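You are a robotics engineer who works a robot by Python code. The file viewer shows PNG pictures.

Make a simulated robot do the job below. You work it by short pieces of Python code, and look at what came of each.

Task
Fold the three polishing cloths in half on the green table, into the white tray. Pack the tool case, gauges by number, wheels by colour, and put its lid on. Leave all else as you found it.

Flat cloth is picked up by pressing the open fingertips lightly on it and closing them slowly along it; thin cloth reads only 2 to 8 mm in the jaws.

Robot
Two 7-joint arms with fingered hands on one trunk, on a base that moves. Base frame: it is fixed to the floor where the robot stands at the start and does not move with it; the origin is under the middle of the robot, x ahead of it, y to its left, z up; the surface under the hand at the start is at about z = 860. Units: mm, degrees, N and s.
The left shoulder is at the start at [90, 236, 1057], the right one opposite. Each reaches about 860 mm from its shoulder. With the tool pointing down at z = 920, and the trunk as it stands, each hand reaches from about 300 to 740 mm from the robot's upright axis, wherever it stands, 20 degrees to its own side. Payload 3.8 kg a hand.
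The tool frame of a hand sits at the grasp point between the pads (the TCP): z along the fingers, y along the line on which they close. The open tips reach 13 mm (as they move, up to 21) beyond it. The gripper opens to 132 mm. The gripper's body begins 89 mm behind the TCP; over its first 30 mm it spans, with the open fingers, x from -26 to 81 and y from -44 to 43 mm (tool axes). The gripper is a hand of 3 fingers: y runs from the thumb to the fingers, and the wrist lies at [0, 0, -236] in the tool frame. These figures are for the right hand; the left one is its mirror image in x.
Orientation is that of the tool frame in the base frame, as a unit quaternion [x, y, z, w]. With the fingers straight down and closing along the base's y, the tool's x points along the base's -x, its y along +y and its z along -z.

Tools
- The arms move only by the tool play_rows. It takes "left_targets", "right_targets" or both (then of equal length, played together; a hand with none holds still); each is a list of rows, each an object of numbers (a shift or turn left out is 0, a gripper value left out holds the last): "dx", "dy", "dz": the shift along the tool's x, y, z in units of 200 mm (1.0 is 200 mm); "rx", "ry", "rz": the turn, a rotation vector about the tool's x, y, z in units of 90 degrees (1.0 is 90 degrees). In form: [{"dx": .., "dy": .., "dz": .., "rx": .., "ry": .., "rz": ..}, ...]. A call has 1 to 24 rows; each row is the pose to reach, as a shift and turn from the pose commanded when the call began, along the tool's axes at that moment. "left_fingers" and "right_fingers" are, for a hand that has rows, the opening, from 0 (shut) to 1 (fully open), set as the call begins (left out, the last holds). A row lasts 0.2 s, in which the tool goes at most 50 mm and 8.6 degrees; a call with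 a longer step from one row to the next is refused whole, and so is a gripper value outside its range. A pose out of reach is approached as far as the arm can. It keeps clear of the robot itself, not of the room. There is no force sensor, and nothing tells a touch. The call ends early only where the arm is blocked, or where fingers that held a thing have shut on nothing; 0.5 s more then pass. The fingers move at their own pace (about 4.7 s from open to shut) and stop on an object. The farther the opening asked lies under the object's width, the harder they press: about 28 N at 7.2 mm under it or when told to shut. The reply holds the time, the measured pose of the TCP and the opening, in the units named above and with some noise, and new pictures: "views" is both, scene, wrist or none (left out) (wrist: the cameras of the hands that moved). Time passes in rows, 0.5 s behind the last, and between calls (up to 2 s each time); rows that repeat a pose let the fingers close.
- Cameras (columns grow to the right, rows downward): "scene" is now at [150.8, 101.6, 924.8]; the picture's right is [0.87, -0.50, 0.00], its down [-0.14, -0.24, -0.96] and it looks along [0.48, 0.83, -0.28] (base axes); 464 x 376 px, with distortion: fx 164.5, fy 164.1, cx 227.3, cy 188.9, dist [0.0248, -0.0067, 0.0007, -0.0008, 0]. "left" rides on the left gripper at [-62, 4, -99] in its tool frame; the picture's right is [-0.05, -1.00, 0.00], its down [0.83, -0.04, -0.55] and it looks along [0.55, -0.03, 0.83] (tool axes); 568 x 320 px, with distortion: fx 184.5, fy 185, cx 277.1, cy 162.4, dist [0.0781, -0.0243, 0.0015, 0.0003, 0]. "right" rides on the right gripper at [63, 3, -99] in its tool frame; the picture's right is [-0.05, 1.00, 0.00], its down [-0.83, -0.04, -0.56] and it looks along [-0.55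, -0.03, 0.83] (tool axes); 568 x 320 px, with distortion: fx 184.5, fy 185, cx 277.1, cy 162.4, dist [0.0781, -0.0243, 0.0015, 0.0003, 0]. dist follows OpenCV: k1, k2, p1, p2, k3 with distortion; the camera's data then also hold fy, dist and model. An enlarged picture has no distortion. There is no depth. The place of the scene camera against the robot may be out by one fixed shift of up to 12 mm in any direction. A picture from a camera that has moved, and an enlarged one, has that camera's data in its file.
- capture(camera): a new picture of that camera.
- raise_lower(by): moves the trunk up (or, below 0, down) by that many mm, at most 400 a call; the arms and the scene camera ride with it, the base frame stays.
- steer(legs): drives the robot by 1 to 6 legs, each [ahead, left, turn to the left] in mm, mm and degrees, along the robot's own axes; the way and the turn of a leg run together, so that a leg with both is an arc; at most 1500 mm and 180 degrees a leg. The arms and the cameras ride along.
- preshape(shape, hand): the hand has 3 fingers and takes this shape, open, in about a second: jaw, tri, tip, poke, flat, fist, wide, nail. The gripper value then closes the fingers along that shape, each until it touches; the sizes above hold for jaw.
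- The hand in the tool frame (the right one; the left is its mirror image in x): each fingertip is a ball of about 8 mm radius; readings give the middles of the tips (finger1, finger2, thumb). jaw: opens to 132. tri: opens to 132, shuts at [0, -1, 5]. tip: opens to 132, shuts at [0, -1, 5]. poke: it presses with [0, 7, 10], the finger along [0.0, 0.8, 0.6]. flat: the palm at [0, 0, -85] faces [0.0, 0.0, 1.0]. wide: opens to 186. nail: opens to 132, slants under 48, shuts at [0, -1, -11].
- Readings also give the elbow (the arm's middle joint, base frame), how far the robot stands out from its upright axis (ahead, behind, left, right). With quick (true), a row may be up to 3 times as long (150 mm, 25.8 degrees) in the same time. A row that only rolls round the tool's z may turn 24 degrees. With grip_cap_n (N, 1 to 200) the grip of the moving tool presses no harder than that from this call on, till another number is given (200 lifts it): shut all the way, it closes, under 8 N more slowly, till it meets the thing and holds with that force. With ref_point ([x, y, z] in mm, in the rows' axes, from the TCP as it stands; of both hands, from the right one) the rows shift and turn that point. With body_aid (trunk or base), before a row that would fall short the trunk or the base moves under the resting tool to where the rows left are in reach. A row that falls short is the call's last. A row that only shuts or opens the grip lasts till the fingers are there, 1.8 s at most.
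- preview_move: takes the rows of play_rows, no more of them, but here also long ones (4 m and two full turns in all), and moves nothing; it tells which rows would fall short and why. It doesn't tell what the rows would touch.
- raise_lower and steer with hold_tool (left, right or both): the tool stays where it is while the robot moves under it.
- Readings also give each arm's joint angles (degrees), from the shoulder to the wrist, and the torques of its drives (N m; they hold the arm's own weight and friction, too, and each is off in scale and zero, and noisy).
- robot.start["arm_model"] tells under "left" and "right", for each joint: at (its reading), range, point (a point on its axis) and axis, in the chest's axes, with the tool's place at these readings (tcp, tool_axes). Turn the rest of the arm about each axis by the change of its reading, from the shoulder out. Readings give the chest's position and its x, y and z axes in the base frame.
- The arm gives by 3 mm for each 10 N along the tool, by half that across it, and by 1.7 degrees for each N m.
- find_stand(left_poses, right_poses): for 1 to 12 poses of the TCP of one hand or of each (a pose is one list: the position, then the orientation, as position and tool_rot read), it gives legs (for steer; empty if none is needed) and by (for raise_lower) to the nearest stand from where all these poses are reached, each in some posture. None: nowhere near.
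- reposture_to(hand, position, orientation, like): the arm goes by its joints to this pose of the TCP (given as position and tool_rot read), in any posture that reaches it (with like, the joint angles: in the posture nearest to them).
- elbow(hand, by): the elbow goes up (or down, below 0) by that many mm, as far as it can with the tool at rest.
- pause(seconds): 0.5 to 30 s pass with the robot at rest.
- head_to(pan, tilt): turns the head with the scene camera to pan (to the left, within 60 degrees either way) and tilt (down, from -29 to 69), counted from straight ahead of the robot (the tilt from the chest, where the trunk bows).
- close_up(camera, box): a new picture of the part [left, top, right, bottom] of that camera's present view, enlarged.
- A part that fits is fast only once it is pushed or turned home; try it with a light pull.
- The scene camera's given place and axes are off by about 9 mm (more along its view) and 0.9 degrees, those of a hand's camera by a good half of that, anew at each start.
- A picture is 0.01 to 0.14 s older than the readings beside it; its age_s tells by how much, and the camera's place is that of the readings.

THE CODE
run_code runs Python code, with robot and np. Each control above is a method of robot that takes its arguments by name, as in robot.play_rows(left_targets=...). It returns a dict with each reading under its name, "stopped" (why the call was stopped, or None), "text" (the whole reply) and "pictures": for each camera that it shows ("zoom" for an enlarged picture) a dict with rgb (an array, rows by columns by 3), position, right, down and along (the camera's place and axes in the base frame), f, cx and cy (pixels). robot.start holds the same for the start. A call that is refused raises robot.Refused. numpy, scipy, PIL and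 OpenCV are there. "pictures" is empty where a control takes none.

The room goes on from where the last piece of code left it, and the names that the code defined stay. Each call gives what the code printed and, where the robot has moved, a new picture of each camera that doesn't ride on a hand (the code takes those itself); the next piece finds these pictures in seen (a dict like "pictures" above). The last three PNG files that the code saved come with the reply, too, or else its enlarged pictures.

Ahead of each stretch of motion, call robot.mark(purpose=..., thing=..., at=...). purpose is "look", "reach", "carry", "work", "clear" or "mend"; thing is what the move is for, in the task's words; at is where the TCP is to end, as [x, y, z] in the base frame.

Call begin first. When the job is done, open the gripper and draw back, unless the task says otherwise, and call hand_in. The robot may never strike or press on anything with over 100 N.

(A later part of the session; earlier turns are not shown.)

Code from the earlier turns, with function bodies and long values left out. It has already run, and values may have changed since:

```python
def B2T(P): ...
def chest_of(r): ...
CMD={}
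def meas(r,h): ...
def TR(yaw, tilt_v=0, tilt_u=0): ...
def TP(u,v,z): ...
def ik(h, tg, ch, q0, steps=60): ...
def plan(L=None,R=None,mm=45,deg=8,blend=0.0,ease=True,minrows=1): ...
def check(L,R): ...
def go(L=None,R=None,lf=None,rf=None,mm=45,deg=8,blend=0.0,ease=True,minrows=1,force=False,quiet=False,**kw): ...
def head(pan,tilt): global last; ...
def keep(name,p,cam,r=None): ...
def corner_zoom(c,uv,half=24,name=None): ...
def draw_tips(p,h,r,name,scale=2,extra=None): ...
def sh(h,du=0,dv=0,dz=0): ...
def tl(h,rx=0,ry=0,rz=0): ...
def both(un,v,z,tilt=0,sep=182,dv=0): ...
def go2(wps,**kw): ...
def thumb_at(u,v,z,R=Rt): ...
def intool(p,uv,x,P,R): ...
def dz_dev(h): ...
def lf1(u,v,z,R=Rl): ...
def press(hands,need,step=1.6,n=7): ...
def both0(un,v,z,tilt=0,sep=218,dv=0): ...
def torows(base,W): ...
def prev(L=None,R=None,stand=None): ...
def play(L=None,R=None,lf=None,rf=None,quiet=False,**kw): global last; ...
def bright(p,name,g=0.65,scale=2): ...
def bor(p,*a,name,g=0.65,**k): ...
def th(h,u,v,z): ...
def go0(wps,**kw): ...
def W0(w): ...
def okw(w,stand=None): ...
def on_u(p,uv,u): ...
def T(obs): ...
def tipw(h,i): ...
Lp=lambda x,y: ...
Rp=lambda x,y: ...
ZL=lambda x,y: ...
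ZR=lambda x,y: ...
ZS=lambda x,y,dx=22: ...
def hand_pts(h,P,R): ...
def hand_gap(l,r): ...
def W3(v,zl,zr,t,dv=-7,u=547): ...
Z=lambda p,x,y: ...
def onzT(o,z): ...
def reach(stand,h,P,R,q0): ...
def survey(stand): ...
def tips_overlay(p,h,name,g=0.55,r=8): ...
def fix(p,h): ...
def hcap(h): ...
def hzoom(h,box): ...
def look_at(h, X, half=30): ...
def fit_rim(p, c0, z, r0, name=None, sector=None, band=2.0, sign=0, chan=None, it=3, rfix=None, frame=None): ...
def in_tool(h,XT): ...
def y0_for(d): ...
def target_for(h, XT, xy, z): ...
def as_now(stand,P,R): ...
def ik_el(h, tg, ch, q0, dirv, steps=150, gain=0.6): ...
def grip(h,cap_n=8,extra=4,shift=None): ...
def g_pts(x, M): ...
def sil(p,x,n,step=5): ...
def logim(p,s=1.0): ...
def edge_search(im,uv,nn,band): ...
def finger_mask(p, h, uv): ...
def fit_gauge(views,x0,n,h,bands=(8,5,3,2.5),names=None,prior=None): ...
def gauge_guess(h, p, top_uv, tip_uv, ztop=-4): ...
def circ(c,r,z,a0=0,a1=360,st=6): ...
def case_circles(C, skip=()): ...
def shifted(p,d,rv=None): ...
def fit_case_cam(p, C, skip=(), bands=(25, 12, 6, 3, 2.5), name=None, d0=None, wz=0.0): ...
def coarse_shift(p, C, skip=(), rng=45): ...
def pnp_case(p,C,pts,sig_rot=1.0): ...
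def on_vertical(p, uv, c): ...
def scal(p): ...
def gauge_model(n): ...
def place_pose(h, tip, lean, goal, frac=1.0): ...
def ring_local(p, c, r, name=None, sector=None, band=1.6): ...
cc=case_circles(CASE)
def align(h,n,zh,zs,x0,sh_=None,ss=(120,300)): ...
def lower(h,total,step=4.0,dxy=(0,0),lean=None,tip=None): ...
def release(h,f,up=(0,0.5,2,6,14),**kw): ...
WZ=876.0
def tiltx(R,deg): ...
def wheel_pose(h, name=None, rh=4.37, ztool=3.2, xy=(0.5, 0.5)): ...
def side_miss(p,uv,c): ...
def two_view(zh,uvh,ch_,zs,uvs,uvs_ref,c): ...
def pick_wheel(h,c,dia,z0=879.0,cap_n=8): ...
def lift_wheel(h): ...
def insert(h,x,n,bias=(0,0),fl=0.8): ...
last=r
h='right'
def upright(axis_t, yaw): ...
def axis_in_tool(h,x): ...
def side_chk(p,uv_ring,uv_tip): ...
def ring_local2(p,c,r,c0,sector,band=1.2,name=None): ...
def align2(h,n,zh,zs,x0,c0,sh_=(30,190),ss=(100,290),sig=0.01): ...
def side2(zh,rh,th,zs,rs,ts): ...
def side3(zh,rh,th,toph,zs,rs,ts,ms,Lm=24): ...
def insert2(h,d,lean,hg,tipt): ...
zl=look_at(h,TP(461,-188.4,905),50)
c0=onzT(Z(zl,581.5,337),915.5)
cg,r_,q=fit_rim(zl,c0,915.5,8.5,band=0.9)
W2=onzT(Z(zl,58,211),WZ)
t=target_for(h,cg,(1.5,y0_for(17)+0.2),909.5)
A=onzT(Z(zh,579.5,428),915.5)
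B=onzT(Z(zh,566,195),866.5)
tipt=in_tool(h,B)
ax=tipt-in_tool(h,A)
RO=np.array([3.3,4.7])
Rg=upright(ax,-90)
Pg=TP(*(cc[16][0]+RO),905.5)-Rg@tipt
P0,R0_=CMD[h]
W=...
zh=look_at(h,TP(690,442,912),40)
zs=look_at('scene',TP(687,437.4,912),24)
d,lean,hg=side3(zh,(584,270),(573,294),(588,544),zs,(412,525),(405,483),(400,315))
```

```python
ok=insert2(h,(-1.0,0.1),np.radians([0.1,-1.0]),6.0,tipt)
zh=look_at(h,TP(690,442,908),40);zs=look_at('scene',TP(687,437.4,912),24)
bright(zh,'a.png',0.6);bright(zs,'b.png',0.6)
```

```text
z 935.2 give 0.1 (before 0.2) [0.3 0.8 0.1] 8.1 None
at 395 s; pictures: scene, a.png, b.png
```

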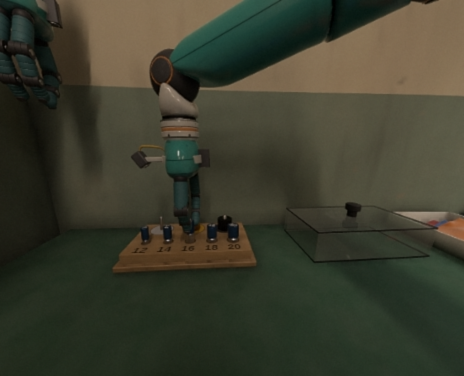

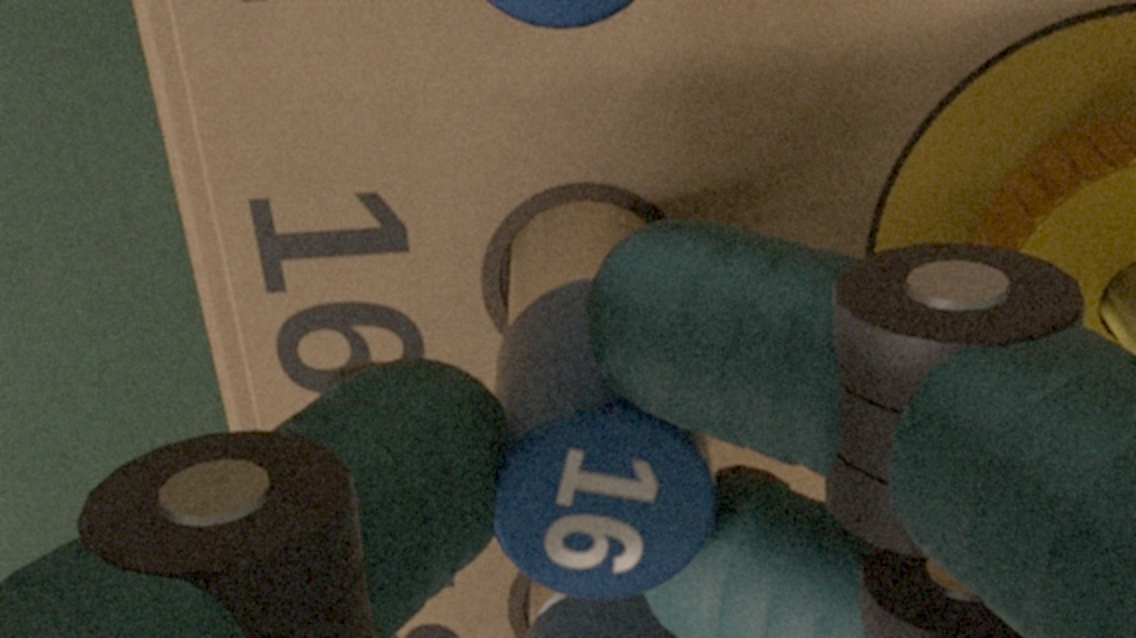

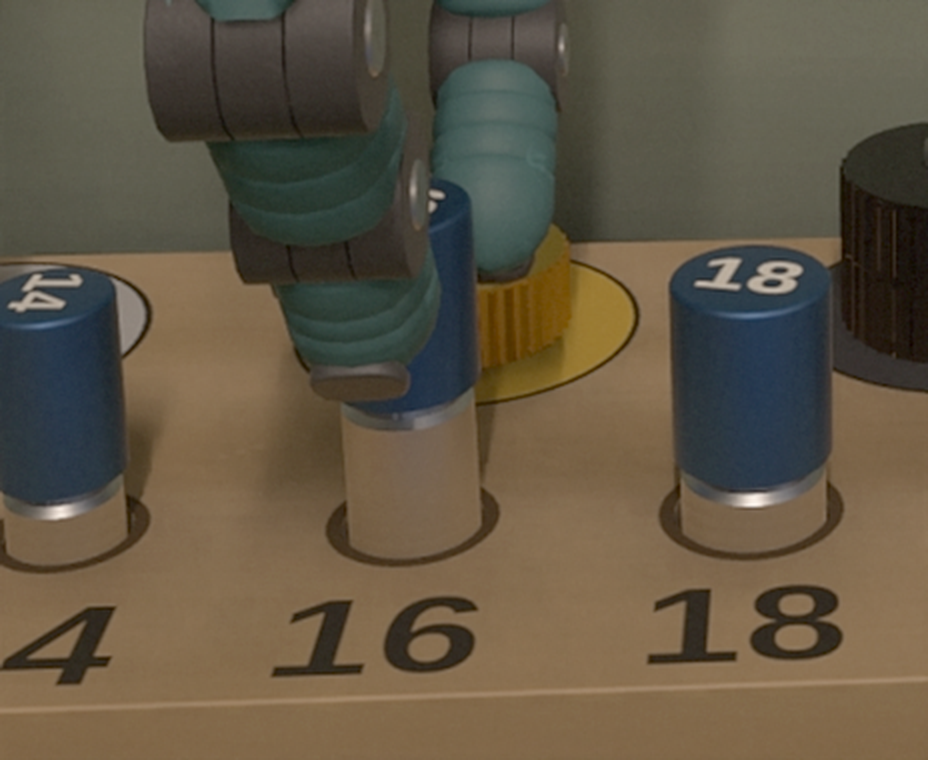

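```python
lower(h,11.0,3.0)
zs=look_at('scene',TP(687,437.4,912),24);bright(zs,'b.png',0.6)
```

```text
t 395.9 cmd z 924.2 give 0.6 (before 0.1) side [-0.1  0.8] w 8.1 None
at 396 s; pictures: scene, b.png
```

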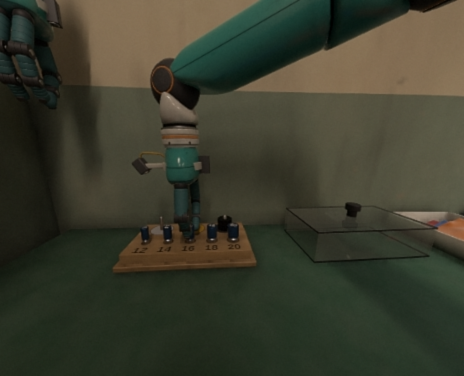

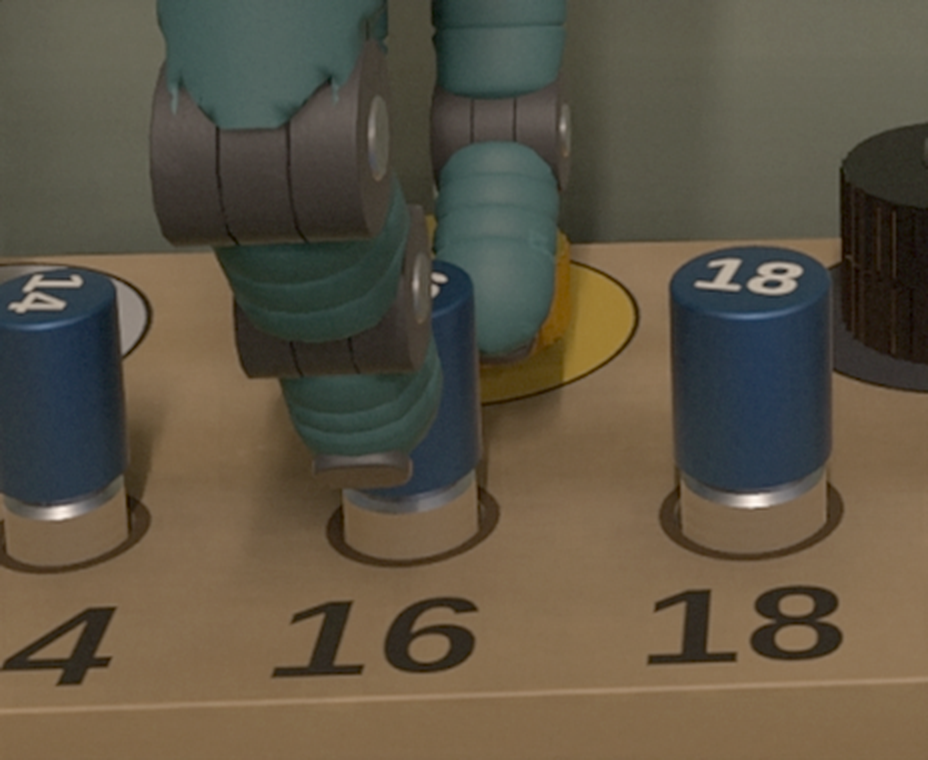

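```python
robot.mark(purpose='clear',thing='gauge 16',at=[float(v) for v in CMD[h][0]+[0,0,25]])
release(h,0.19,up=(0.6,1,2,8,26))
robot.mark(purpose='reach',thing='white wheel',at=[float(v) for v in TP(392,-108,879)])
Rg=tiltx(TR(-35),-2)
W=[(TP(660,410,978),TR(-87)),(TP(545,160,980),TR(-60)),(TP(405,-90,935),Rg),(TP(392,-108,905),Rg)]
go(R=W,rf=0.32,mm=45,blend=0.35)
zl=look_at(h,TP(392,-108,WZ),34);bright(zl,'a.png',0.8)
zs=look_at('scene',TP(700,438,900),55);bright(zs,'b.png',0.6)
```

```text
t 401.8 stopped None stand [165.  366.8   9.9] chest [  -1.9  397.9 1175.3] head [-12.1, 13.9]
  left [ 698.8  663.  1149. ] cmd [ 699.1  661.8 1150.4] yaw 109.8 zax [-0.  0. -1.] w 30.0 elbow [ 402.  693. 1391.] q [ 137   41 -135   55  -32   84   29]
  right [ 391.9 -107.5  904.6] cmd [ 392. -108.  905.] yaw -35.2 zax [ 0.  0. -1.] w 41.4 elbow [ 134. -146. 1298.] q [  86  144 -112  134   93  -56  -42]
at 402 s; pictures: scene, a.png, b.png
```

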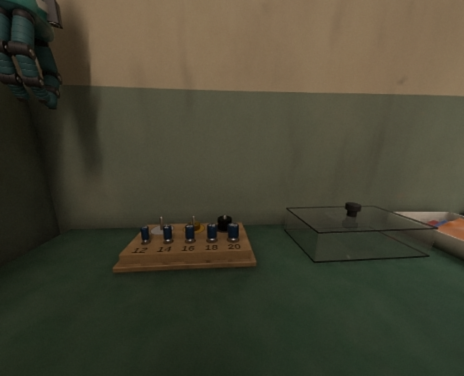

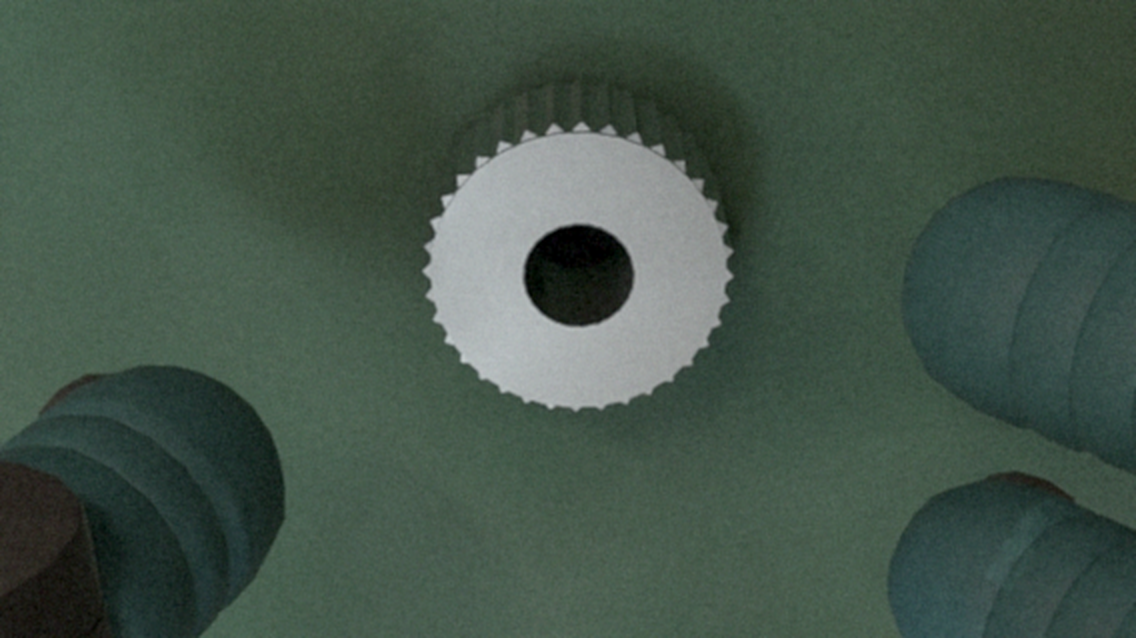

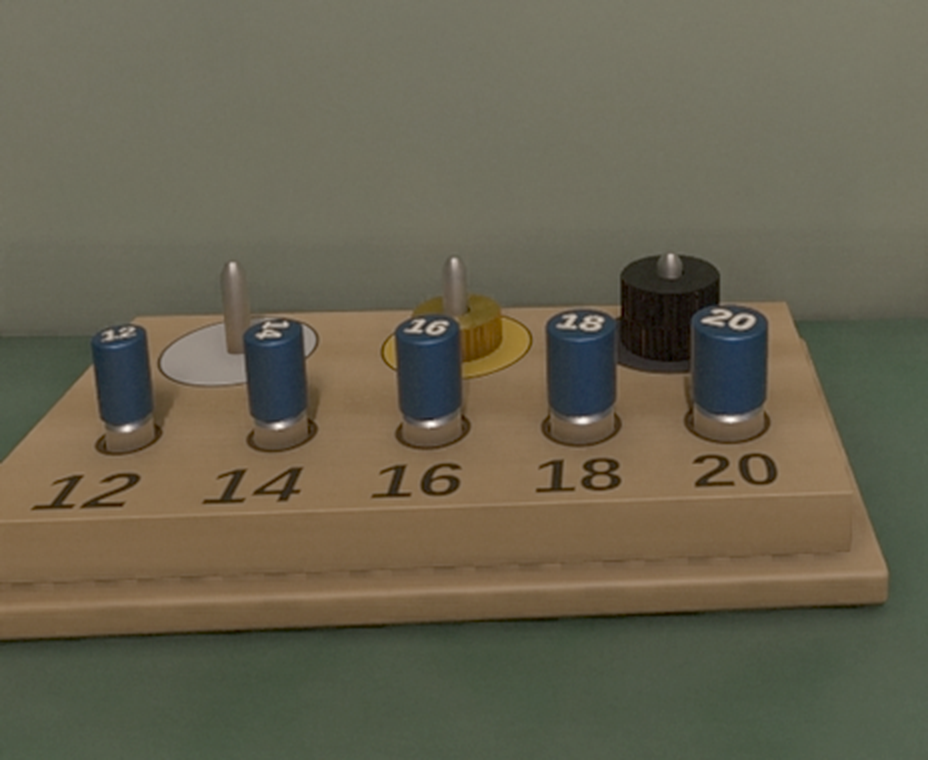

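```python
def pick_wheel2(h,c,dia,z0=879.5,cap_n=8,x0=2.0,dy=0.0):
    key='L' if h=='left' else 'R';b=dz_dev(h)
    t=target_for(h,c,(x0,y0_for(dia)+dy),z0)
    go(**{key:[(t[0]+[0,0,10],t[1]),t]},mm=12,blend=0.3,quiet=True);print('z',round(CMD[h][0][2],1),'give %.1f (free %.1f)'%(dz_dev(h),b))
    for i in range(3):
        if dz_dev(h)>max(b,0)+0.35: break
        play(**{key:[sh(h,dz=-1.2)]},quiet=True);print('z',round(CMD[h][0][2],1),'give %.1f'%dz_dev(h))
    grip(h,cap_n,extra=7)
cw,r_,q=fit_rim(zl,onzT(Z(zl,579,275),WZ),WZ,4.37,sign=1,band=1.2);print(cw,r_,q)
pick_wheel2(h,cw,24.5,dy=-0.3)
c,zh=wheel_pose(h,'a.png',xy=(2,2))
```

```text
[ 389.2 -105.6  876. ] 4.211198092781984 1.0
z 879.5 give 0.2 (free -0.4)
z 878.3 give 0.0
z 877.1 give 0.2
z 875.9 give 0.7
407.2 right w 14.4 [[12.4, 15.5, 5.2], [-11.9, 13.7, 6.6], [-1.7, -17.6, 4.1]] None
wheel top [ 389.8 -106.6  873.3] hole 8.75 inl 1.00 tool [0.8 1.  3.2]
at 407 s; pictures: scene, a.png
```

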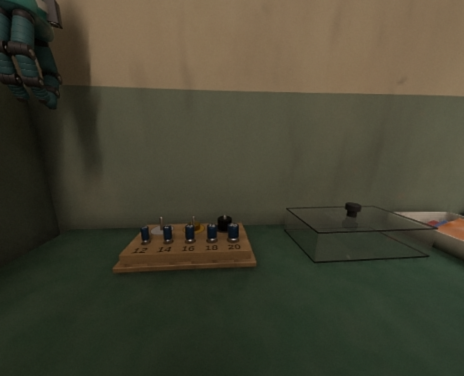

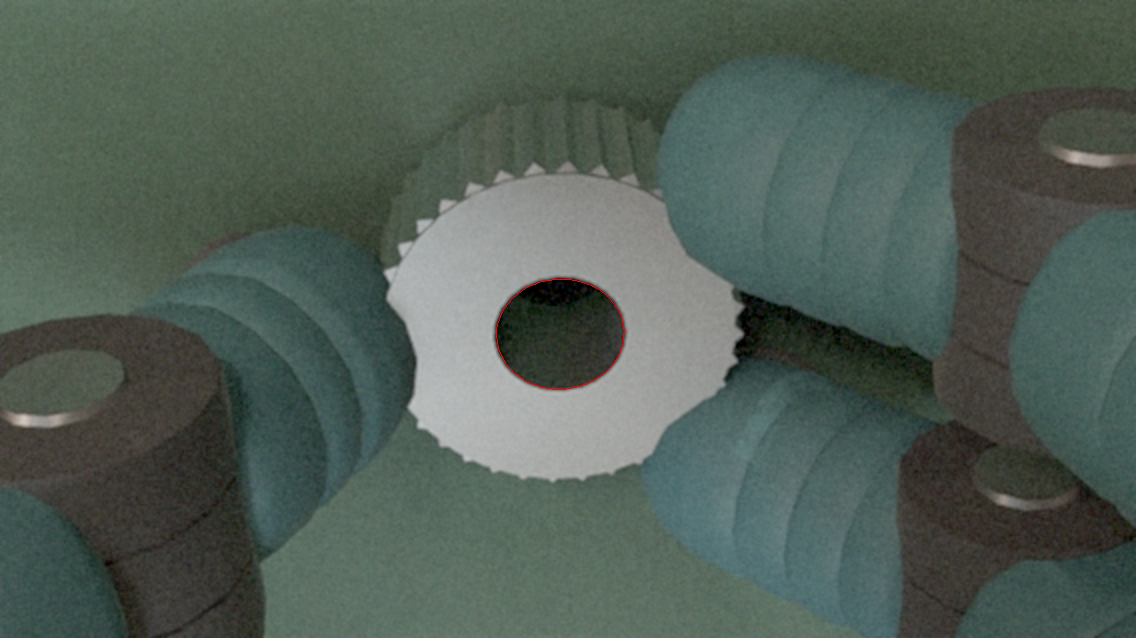

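```python
wt=in_tool(h,c);Rg=tiltx(TR(-24),-2)
ROW=np.array([2.5,3.5])
Pg=TP(*(cc['white'][0]+ROW),945)-Rg@wt;print(B2T(Pg))
ch0=chest_of(last);qr=np.array(last['right_joint angles'])
for dz in (18,0,-37):
    q,e,pts=ik(h,(Pg+[0,0,dz],Rg),ch0,qr,steps=200);print(e.round(1),q.round(0))
P0,R0_=CMD[h]
W=[(P0+[0,0,25],R0_),(TP(410,-75,950),R0_),(TP(560,190,985),tiltx(TR(-30),-2)),(TP(715,475,975),Rg),(Pg+[0,0,12],Rg),(Pg,Rg)]
PL,PR=plan(None,W+[(Pg-[0,0,37],Rg)],42,8,0.35);print(check(PL,PR))
```

```text
[742.6 509.  948.1]
0.1 [109.  10. -96.  29. 115. -82. -17.]
0.1 [108.   9. -96.  29. 114. -81. -17.]
0.1 [104.   7. -97.  27. 113. -78. -17.]
(True, ['every row is in reach'])
at 407 s; pictures: scene
```

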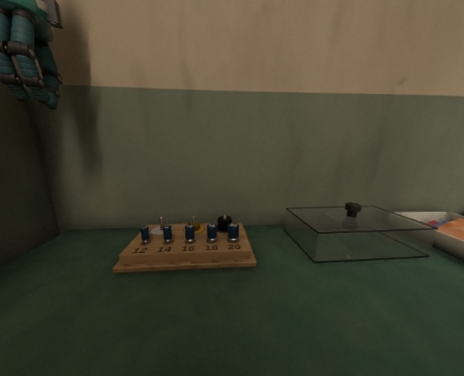

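```python
robot.mark(purpose='carry',thing='white wheel',at=[float(v) for v in Pg-[0,0,37]])
go(R=W,mm=42,blend=0.35)
c,zh=wheel_pose(h,'a.png',xy=(1,1))
zs=look_at('scene',TP(739.8,506.9,925),24);bright(zs,'b.png',0.6)
zw=look_at(h,TP(738,511,915),55)
cd,r_,q=fit_rim(zw,cc['white'][0]+ROW,897,23.3,name='c.png',sector=(80,240),sign=-1,band=4);print(cd,r_,q)
```

```text
t 411.8 stopped None stand [165.1 366.8   9.9] chest [  -1.7  397.8 1175.4] head [-12.1, 13.9]
  left [ 699.1  662.8 1150.2] cmd [ 699.1  661.8 1150.4] yaw 109.8 zax [ 0.  0. -1.] w 30.0 elbow [ 401.  694. 1392.] q [ 137   41 -135   55  -32   84   29]
  right [742.1 509.9 948. ] cmd [742.6 509.  948.1] yaw -24.1 zax [ 0.  0. -1.] w 14.4 elbow [ 528.  291. 1195.] q [104   9 -81  28  98 -86 -15]
wheel top [741.8 511.2 944.8] hole 9.05 inl 0.78 tool [0.7 1.  3.2]
[742.8 509.8 897. ] 23.558521023894453 1.0
at 412 s; pictures: scene, a.png, b.png, c.png
```

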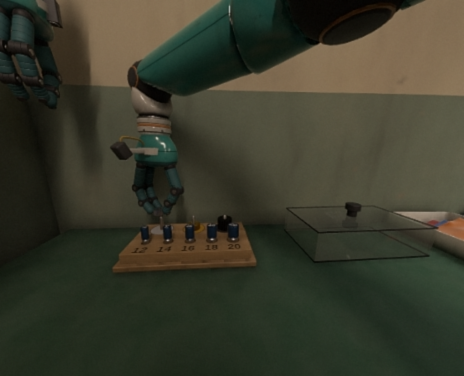

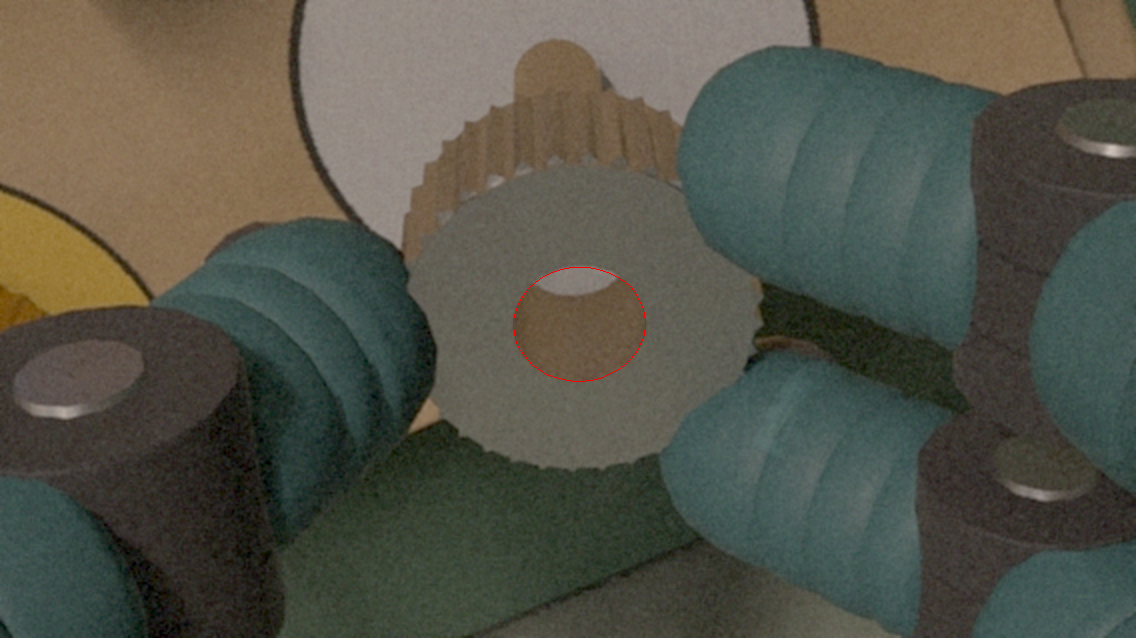

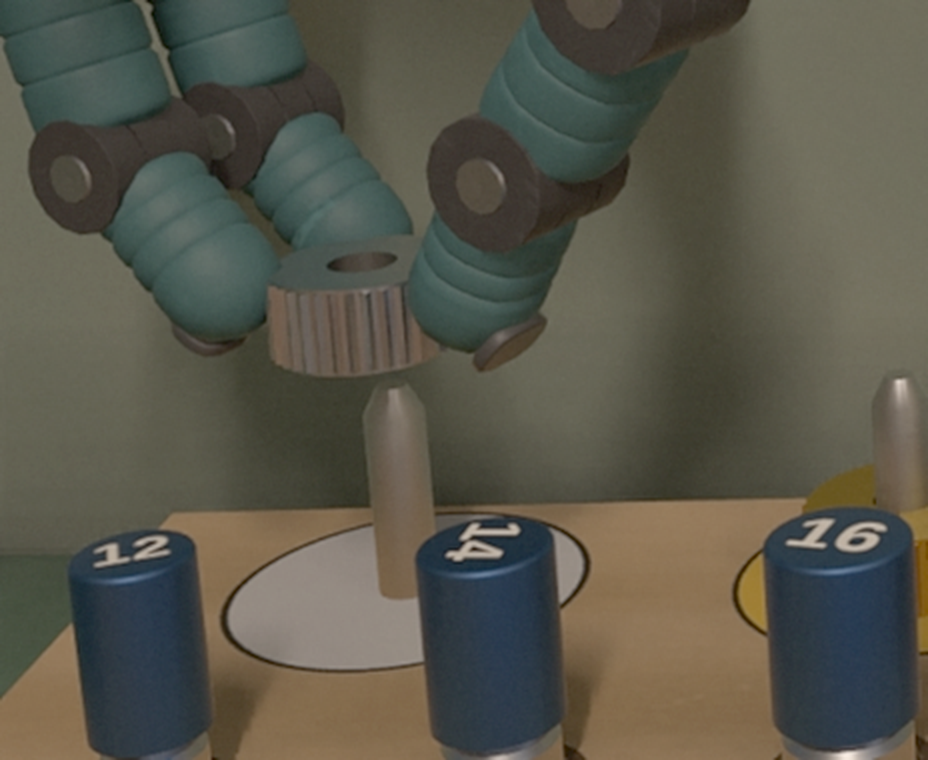

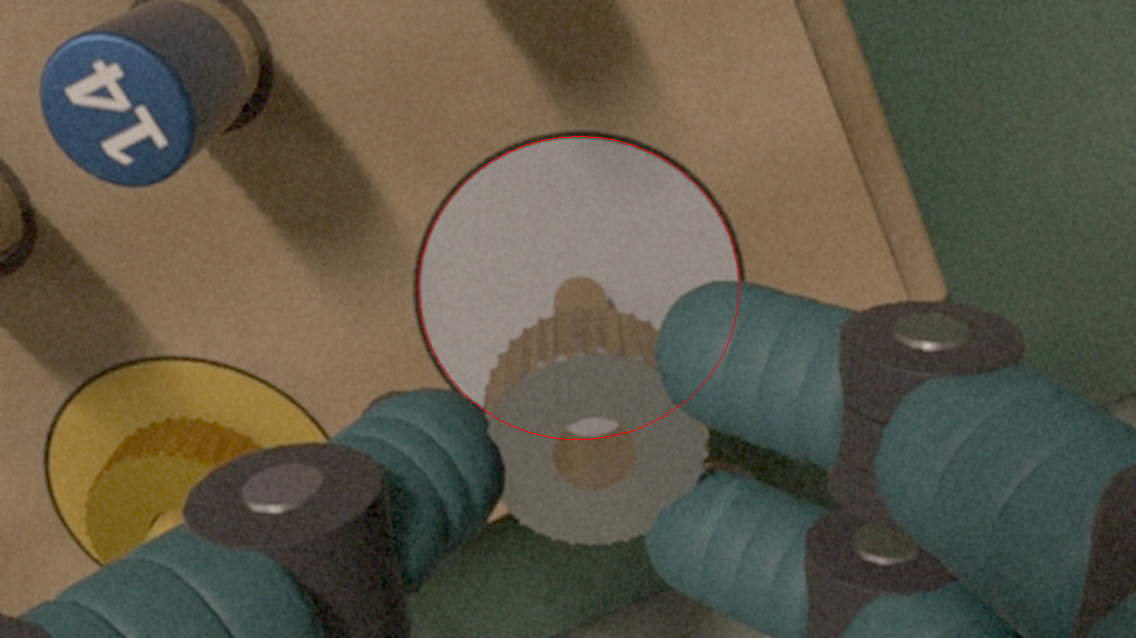

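```python
d=two_view(zh,(580,324),cd,zs,(362,261),(393.5,388),np.r_[cc['white'][0],944])
q=scal(zs);print(on_vertical(q,Z(q,362,261)[1],cc['white'][0]+d),on_vertical(q,Z(q,393,383)[1],cc['white'][0]))
print(c[:2]-cd[:2],(B2T(meas(last,h)[0])-B2T(CMD[h][0])).round(1))
```

```text
miss hand 0.94 scene 2.53 offset [-2.   1.9]
[738.  508.1 945.9] [740.  506.2 927.5]
[-1.   1.4] [-0.5  0.9 -0.1]
at 412 s; pictures: none, as the robot has not moved
```

```python
d=np.array([-1.7,1.8])
P0,R0_=CMD[h];b=dz_dev(h)
rows=[(P0+TP(-d[0],-d[1],-dz),R0_) for dz in (2,5.5,9,13,17)]
play(R=rows,quiet=True);print('give %.1f (before %.1f)'%(dz_dev(h),b),(B2T(meas(last,h)[0])-B2T(CMD[h][0])).round(1),last['right_width'])
zs0=look_at('scene',TP(739.8,506.9,915),24);bright(zs0,'a.png',0.6)
if dz_dev(h)<b+0.7:
    lower(h,19.5,5)
zs=look_at('scene',TP(739.8,506.9,915),24);bright(zs,'b.png',0.6)
bright(look_at(h,TP(742,510,908),40),'c.png',0.6)
```

```text
give -0.5 (before -0.1) [ 0.1  1.2 -0.5] 14.4
t 414.1 cmd z 911.6 give -0.4 (before -0.5) side [-0.2  1.3] w 14.4 None
at 414 s; pictures: scene, a.png, b.png, c.png
```

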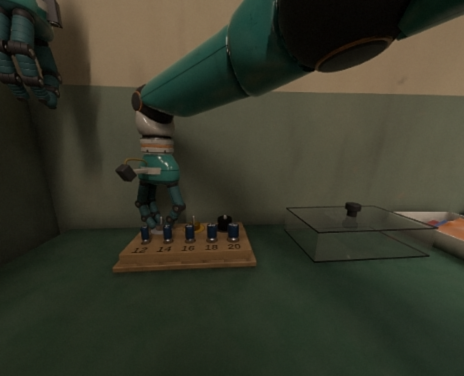

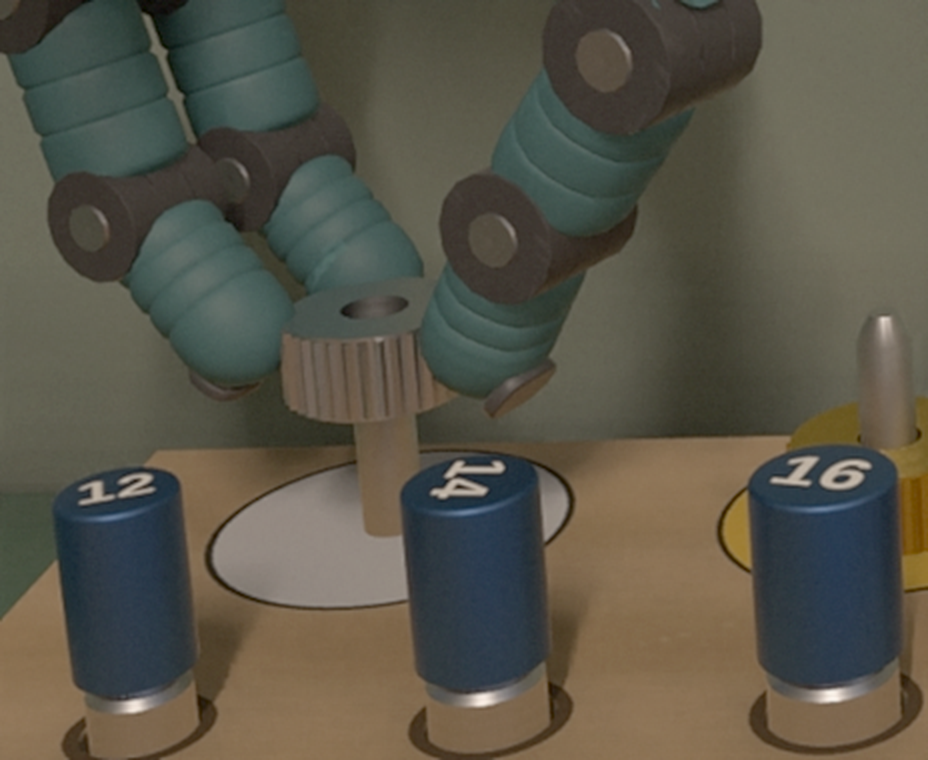

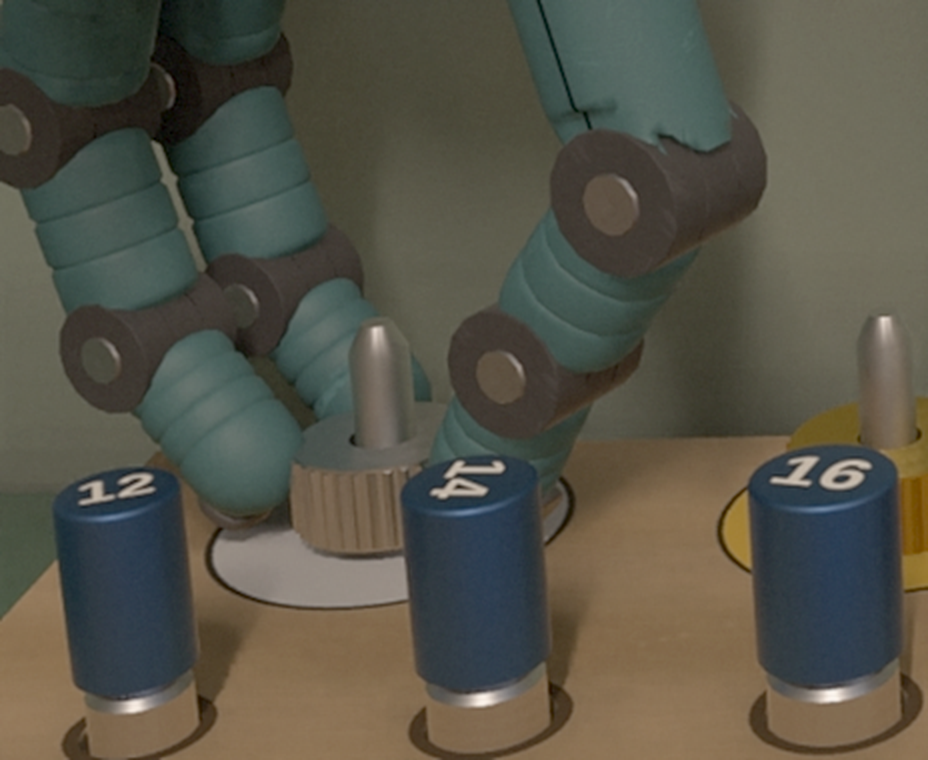

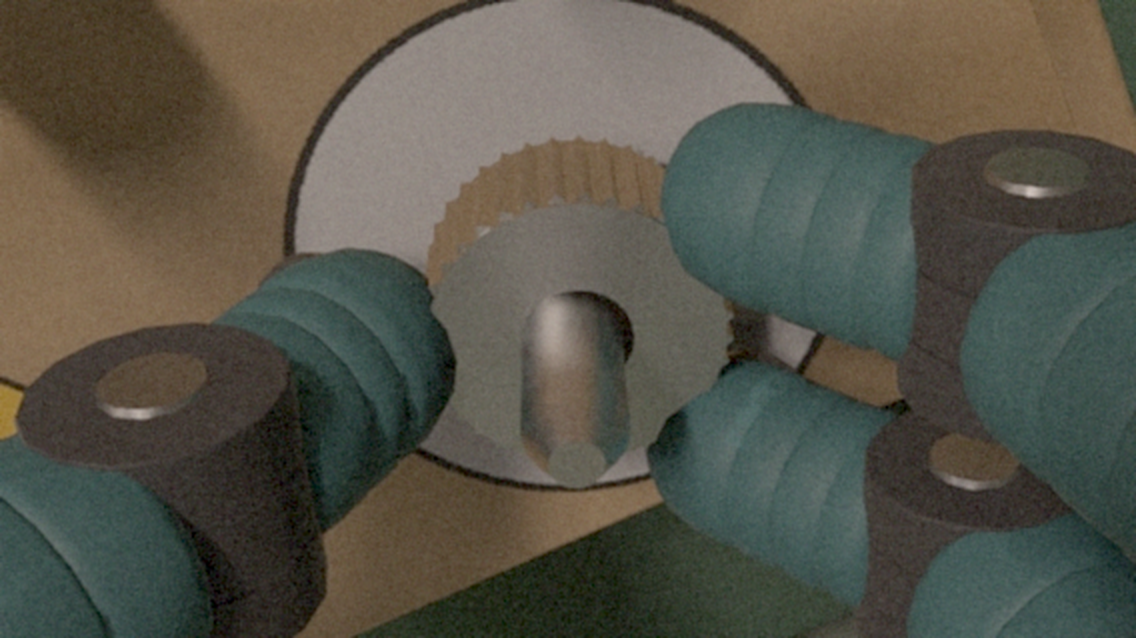

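```python
robot.mark(purpose='clear',thing='white wheel',at=[float(v) for v in CMD[h][0]+[0,0,25]])
release(h,0.24,up=(-0.8,-0.5,2,10,30))
robot.mark(purpose='reach',thing='second white wheel',at=[float(v) for v in TP(384,-195,876)])
Rg=tiltx(TR(-35),-2)
W=[(TP(725,490,972),tiltx(TR(-25),-2)),(TP(560,190,980),tiltx(TR(-30),-2)),(TP(398,-170,935),Rg),(TP(384,-195,902),Rg)]
go(R=W,rf=0.33,mm=45,blend=0.35)
zl=look_at(h,TP(384,-195,873),34);bright(zl,'a.png',0.8)
bright(hcap(h),'b.png',0.8)
```

```text
t 420.9 stopped None stand [165.  366.8   9.9] chest [  -2.2  397.8 1175.6] head [-12.1, 13.9]
  left [ 698.9  663.2 1149.8] cmd [ 699.1  661.8 1150.4] yaw 109.8 zax [ 0.  0. -1.] w 30.0 elbow [ 402.  693. 1391.] q [ 137   41 -135   55  -31   84   29]
  right [ 384.2 -195.   901.7] cmd [ 384. -195.  902.] yaw -34.9 zax [ 0.  0. -1.] w 42.5 elbow [ 144. -143. 1314.] q [  78  143 -112  118  105  -51  -64]
at 421 s; pictures: scene, a.png, b.png
```

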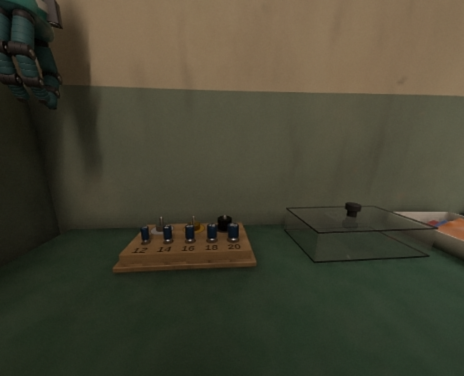

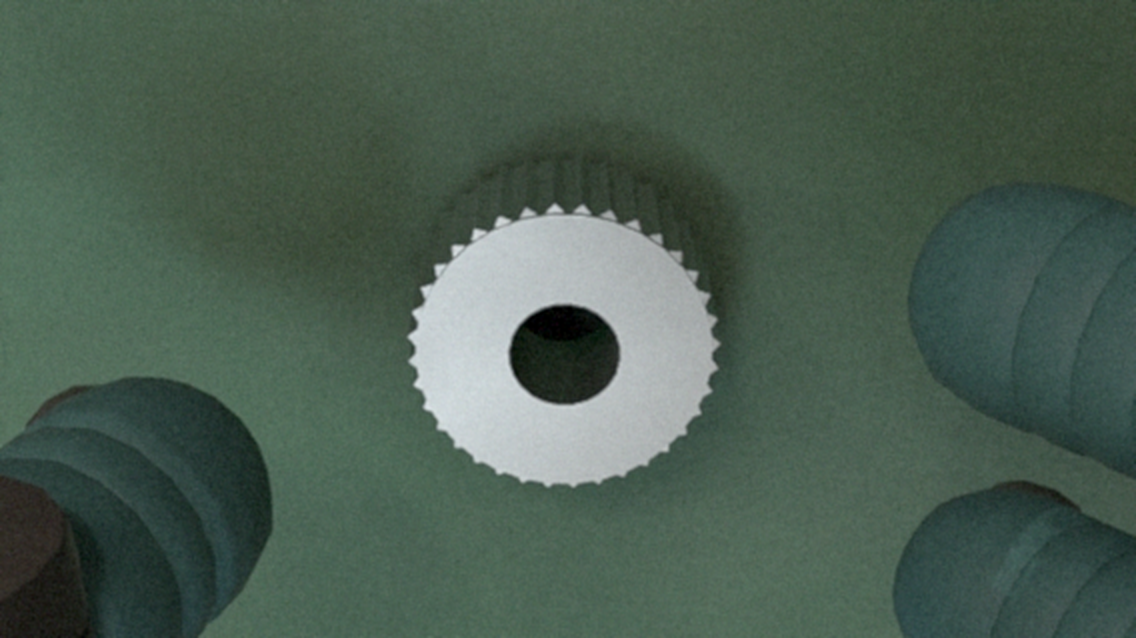

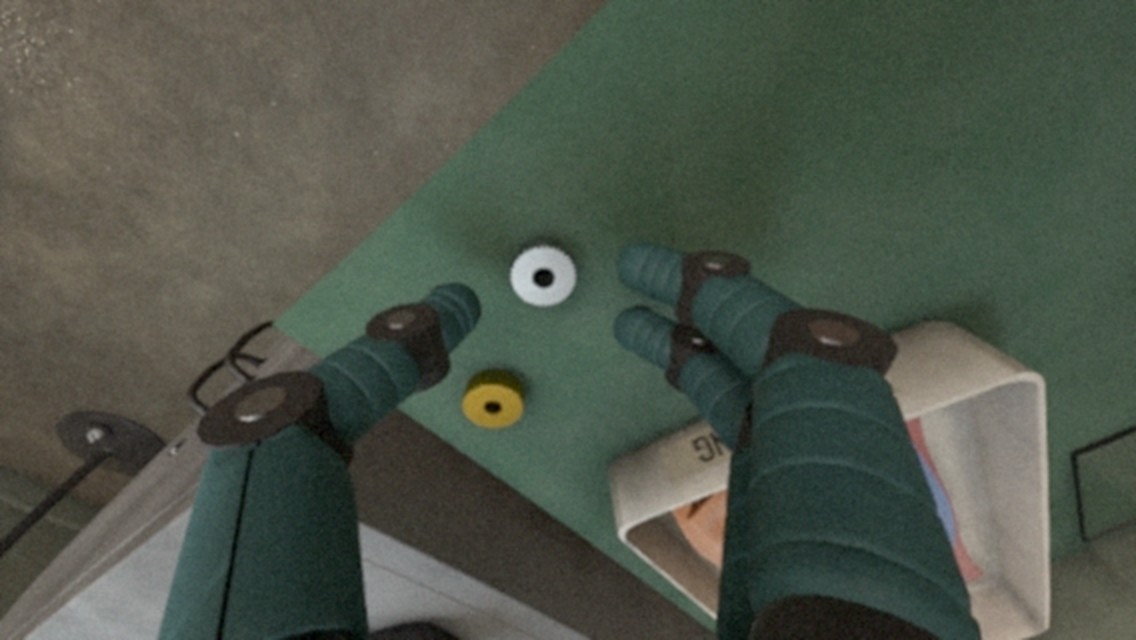

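```python
pf=hcap(h);YW=onzT(Z(pf,493,407),873);print('yellow',YW)
cw,r_,q=fit_rim(zl,onzT(Z(zl,564.5,354),873),873,4.37,sign=1,band=1.2);print(cw,r_,q)
pick_wheel2(h,cw,24.5,z0=875.7,x0=1.2,dy=-0.8)
c,zh=wheel_pose(h,'a.png',xy=(1,1))
```

```text
yellow [ 423.9 -260.3  873. ]
[ 385.5 -197.7  873. ] 4.339063373777146 1.0
z 875.7 give 0.8 (free -0.3)
425.2 right w 14.4 [[11.8, 15.1, 4.8], [-12.6, 13.9, 4.9], [0.1, -19.0, 3.6]] None
wheel top [ 384.2 -198.4  873.7] hole 8.78 inl 1.00 tool [ 1.3 -0.4  3.2]
at 425 s; pictures: scene, a.png
```

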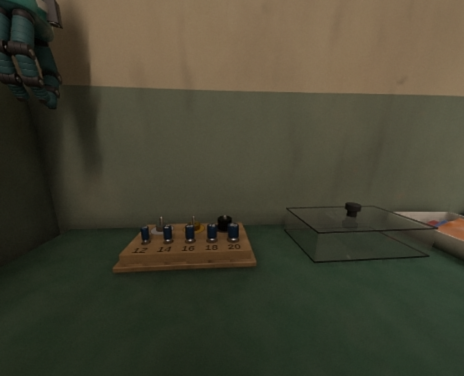

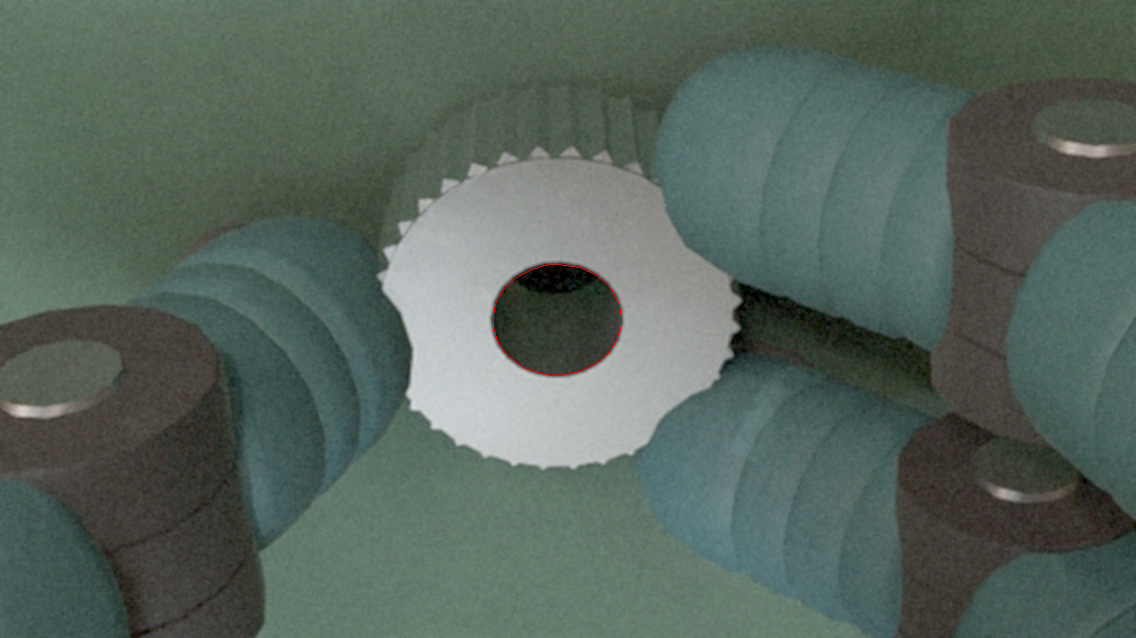

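```python
wt=in_tool(h,c);Rg=tiltx(TR(-24),-2)
ROW=np.array([3.9,1.6])
Pg=TP(*(cc['white'][0]+ROW),943.5)-Rg@wt;print(B2T(Pg))
P0,R0_=CMD[h]
W=[(P0+[0,0,25],R0_),(TP(402,-160,950),R0_),(TP(560,190,985),tiltx(TR(-30),-2)),(TP(715,475,975),Rg),(Pg+[0,0,12],Rg),(Pg,Rg)]
robot.mark(purpose='carry',thing='second white wheel',at=[float(v) for v in Pg-[0,0,25]])
go(R=W,mm=42,blend=0.35)
c,zh=wheel_pose(h,'a.png',xy=(1,0))
zs=look_at('scene',TP(739.8,506.9,925),24);bright(zs,'b.png',0.6)
zw=look_at(h,TP(738,511,915),55)
cd,r_,q=fit_rim(zw,(742.8,509.8),897,23.5,name='c.png',sector=(80,240),sign=-1,band=2.5);print(cd,r_,q)
```

```text
[745.  508.2 946.7]
t 430.3 stopped None stand [165.1 366.8   9.9] chest [  -1.8  397.6 1175.5] head [-12.1, 13.9]
  left [ 699.   662.9 1150.3] cmd [ 699.1  661.8 1150.4] yaw 109.8 zax [ 0.  0. -1.] w 30.0 elbow [ 400.  693. 1392.] q [ 137   41 -135   55  -32   84   29]
  right [745.  508.9 946.6] cmd [745.  508.2 946.7] yaw -24.0 zax [ 0.  0. -1.] w 14.8 elbow [ 525.  296. 1190.] q [103   8 -76  26  93 -87 -17]
wheel top [743.7 509.6 943.4] hole 9.14 inl 0.75 tool [ 1.5 -0.   3.2]
[742.  510.4 897. ] 23.44292525916294 1.0
at 430 s; pictures: scene, a.png, b.png, c.png
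```

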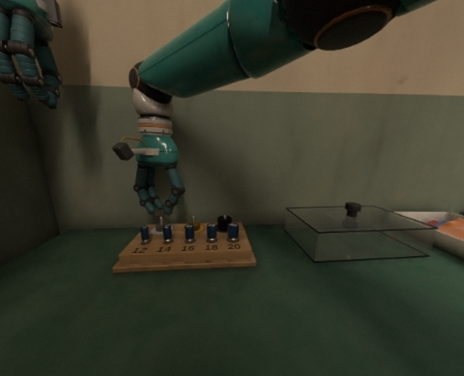

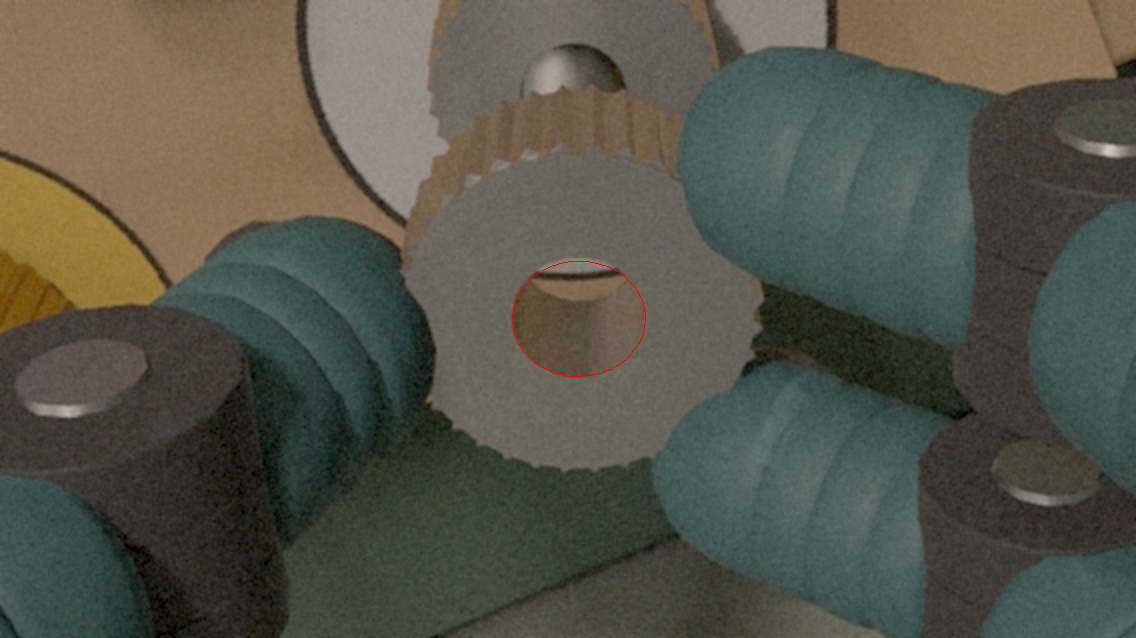

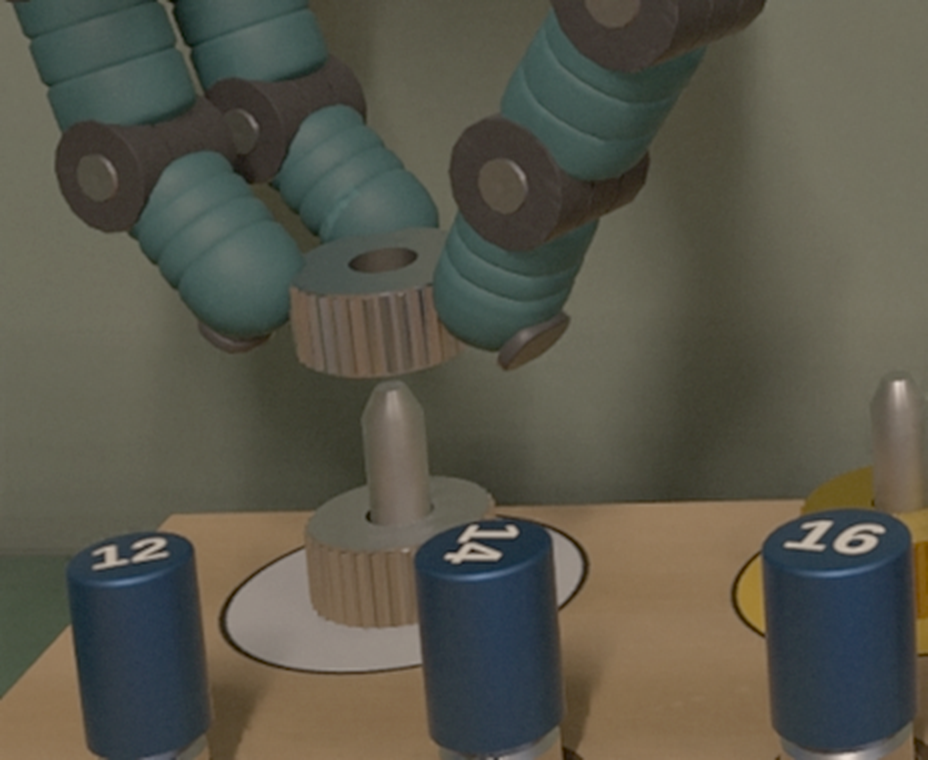

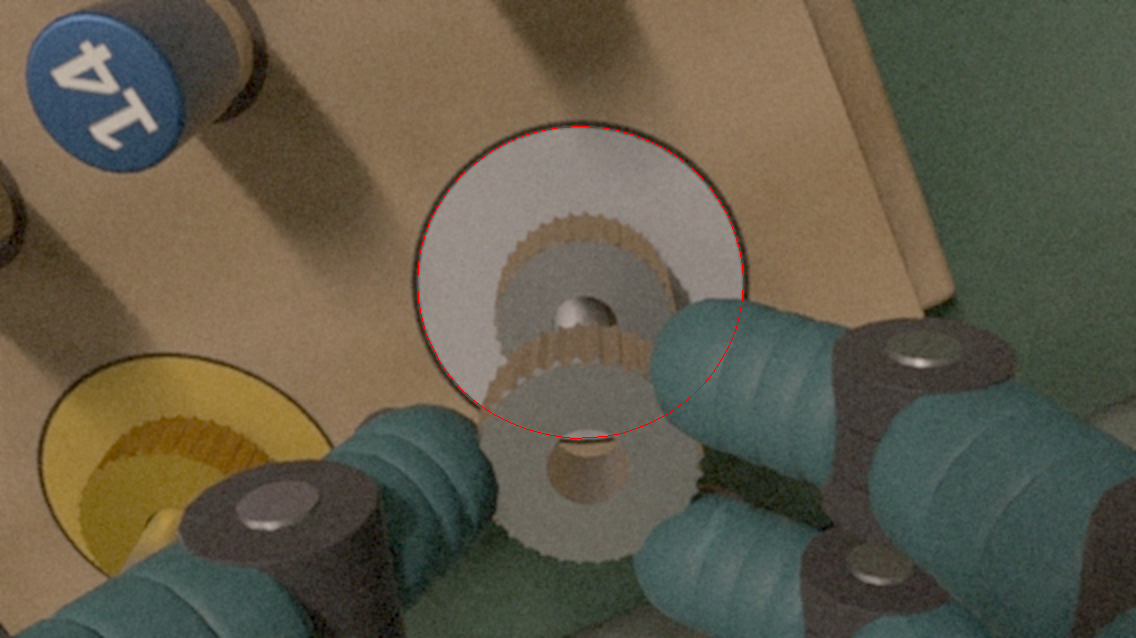

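```python
d=two_view(zh,(579,318),cd,zs,(383,259.5),(391.5,388),np.r_[cc['white'][0],944])
print(c[:2]-cd[:2],(B2T(meas(last,h)[0])-B2T(CMD[h][0])).round(1))
```

```text
miss hand 0.04 scene -0.36 offset [ 0.5 -0.2]
[ 1.7 -0.8] [ 0.   0.7 -0.1]
at 430 s; pictures: none, as the robot has not moved
```

```python
mid=c-[0,0,5.5]
P1,R1=place_pose(h,mid,np.radians(2.5)*np.array([-0.91,0.41]),mid+[-1.0,0.4,0]);b=dz_dev(h)
rows=[(P1+TP(0,0,-dz),R1) for dz in (2,5.5,9,13,17)]
print(check(None,rows+[(P1-[0,0,26],R1)]))
play(R=rows,quiet=True);print('give %.1f (before %.1f)'%(dz_dev(h),b),(B2T(meas(last,h)[0])-B2T(CMD[h][0])).round(1),last['right_width'])
zs0=look_at('scene',TP(739.8,506.9,915),24);bright(zs0,'a.png',0.6)
if dz_dev(h)<b+0.7:
    lower(h,8.3,3)
zs=look_at('scene',TP(739.8,506.9,915),24);bright(zs,'b.png',0.6)
```

```text
(True, ['every row is in reach'])
give -0.2 (before -0.1) [-0.2  0.9 -0.2] 14.8
t 432.6 cmd z 921.3 give 0.2 (before -0.2) side [0. 1.] w 14.8 None
at 433 s; pictures: scene, a.png, b.png
```

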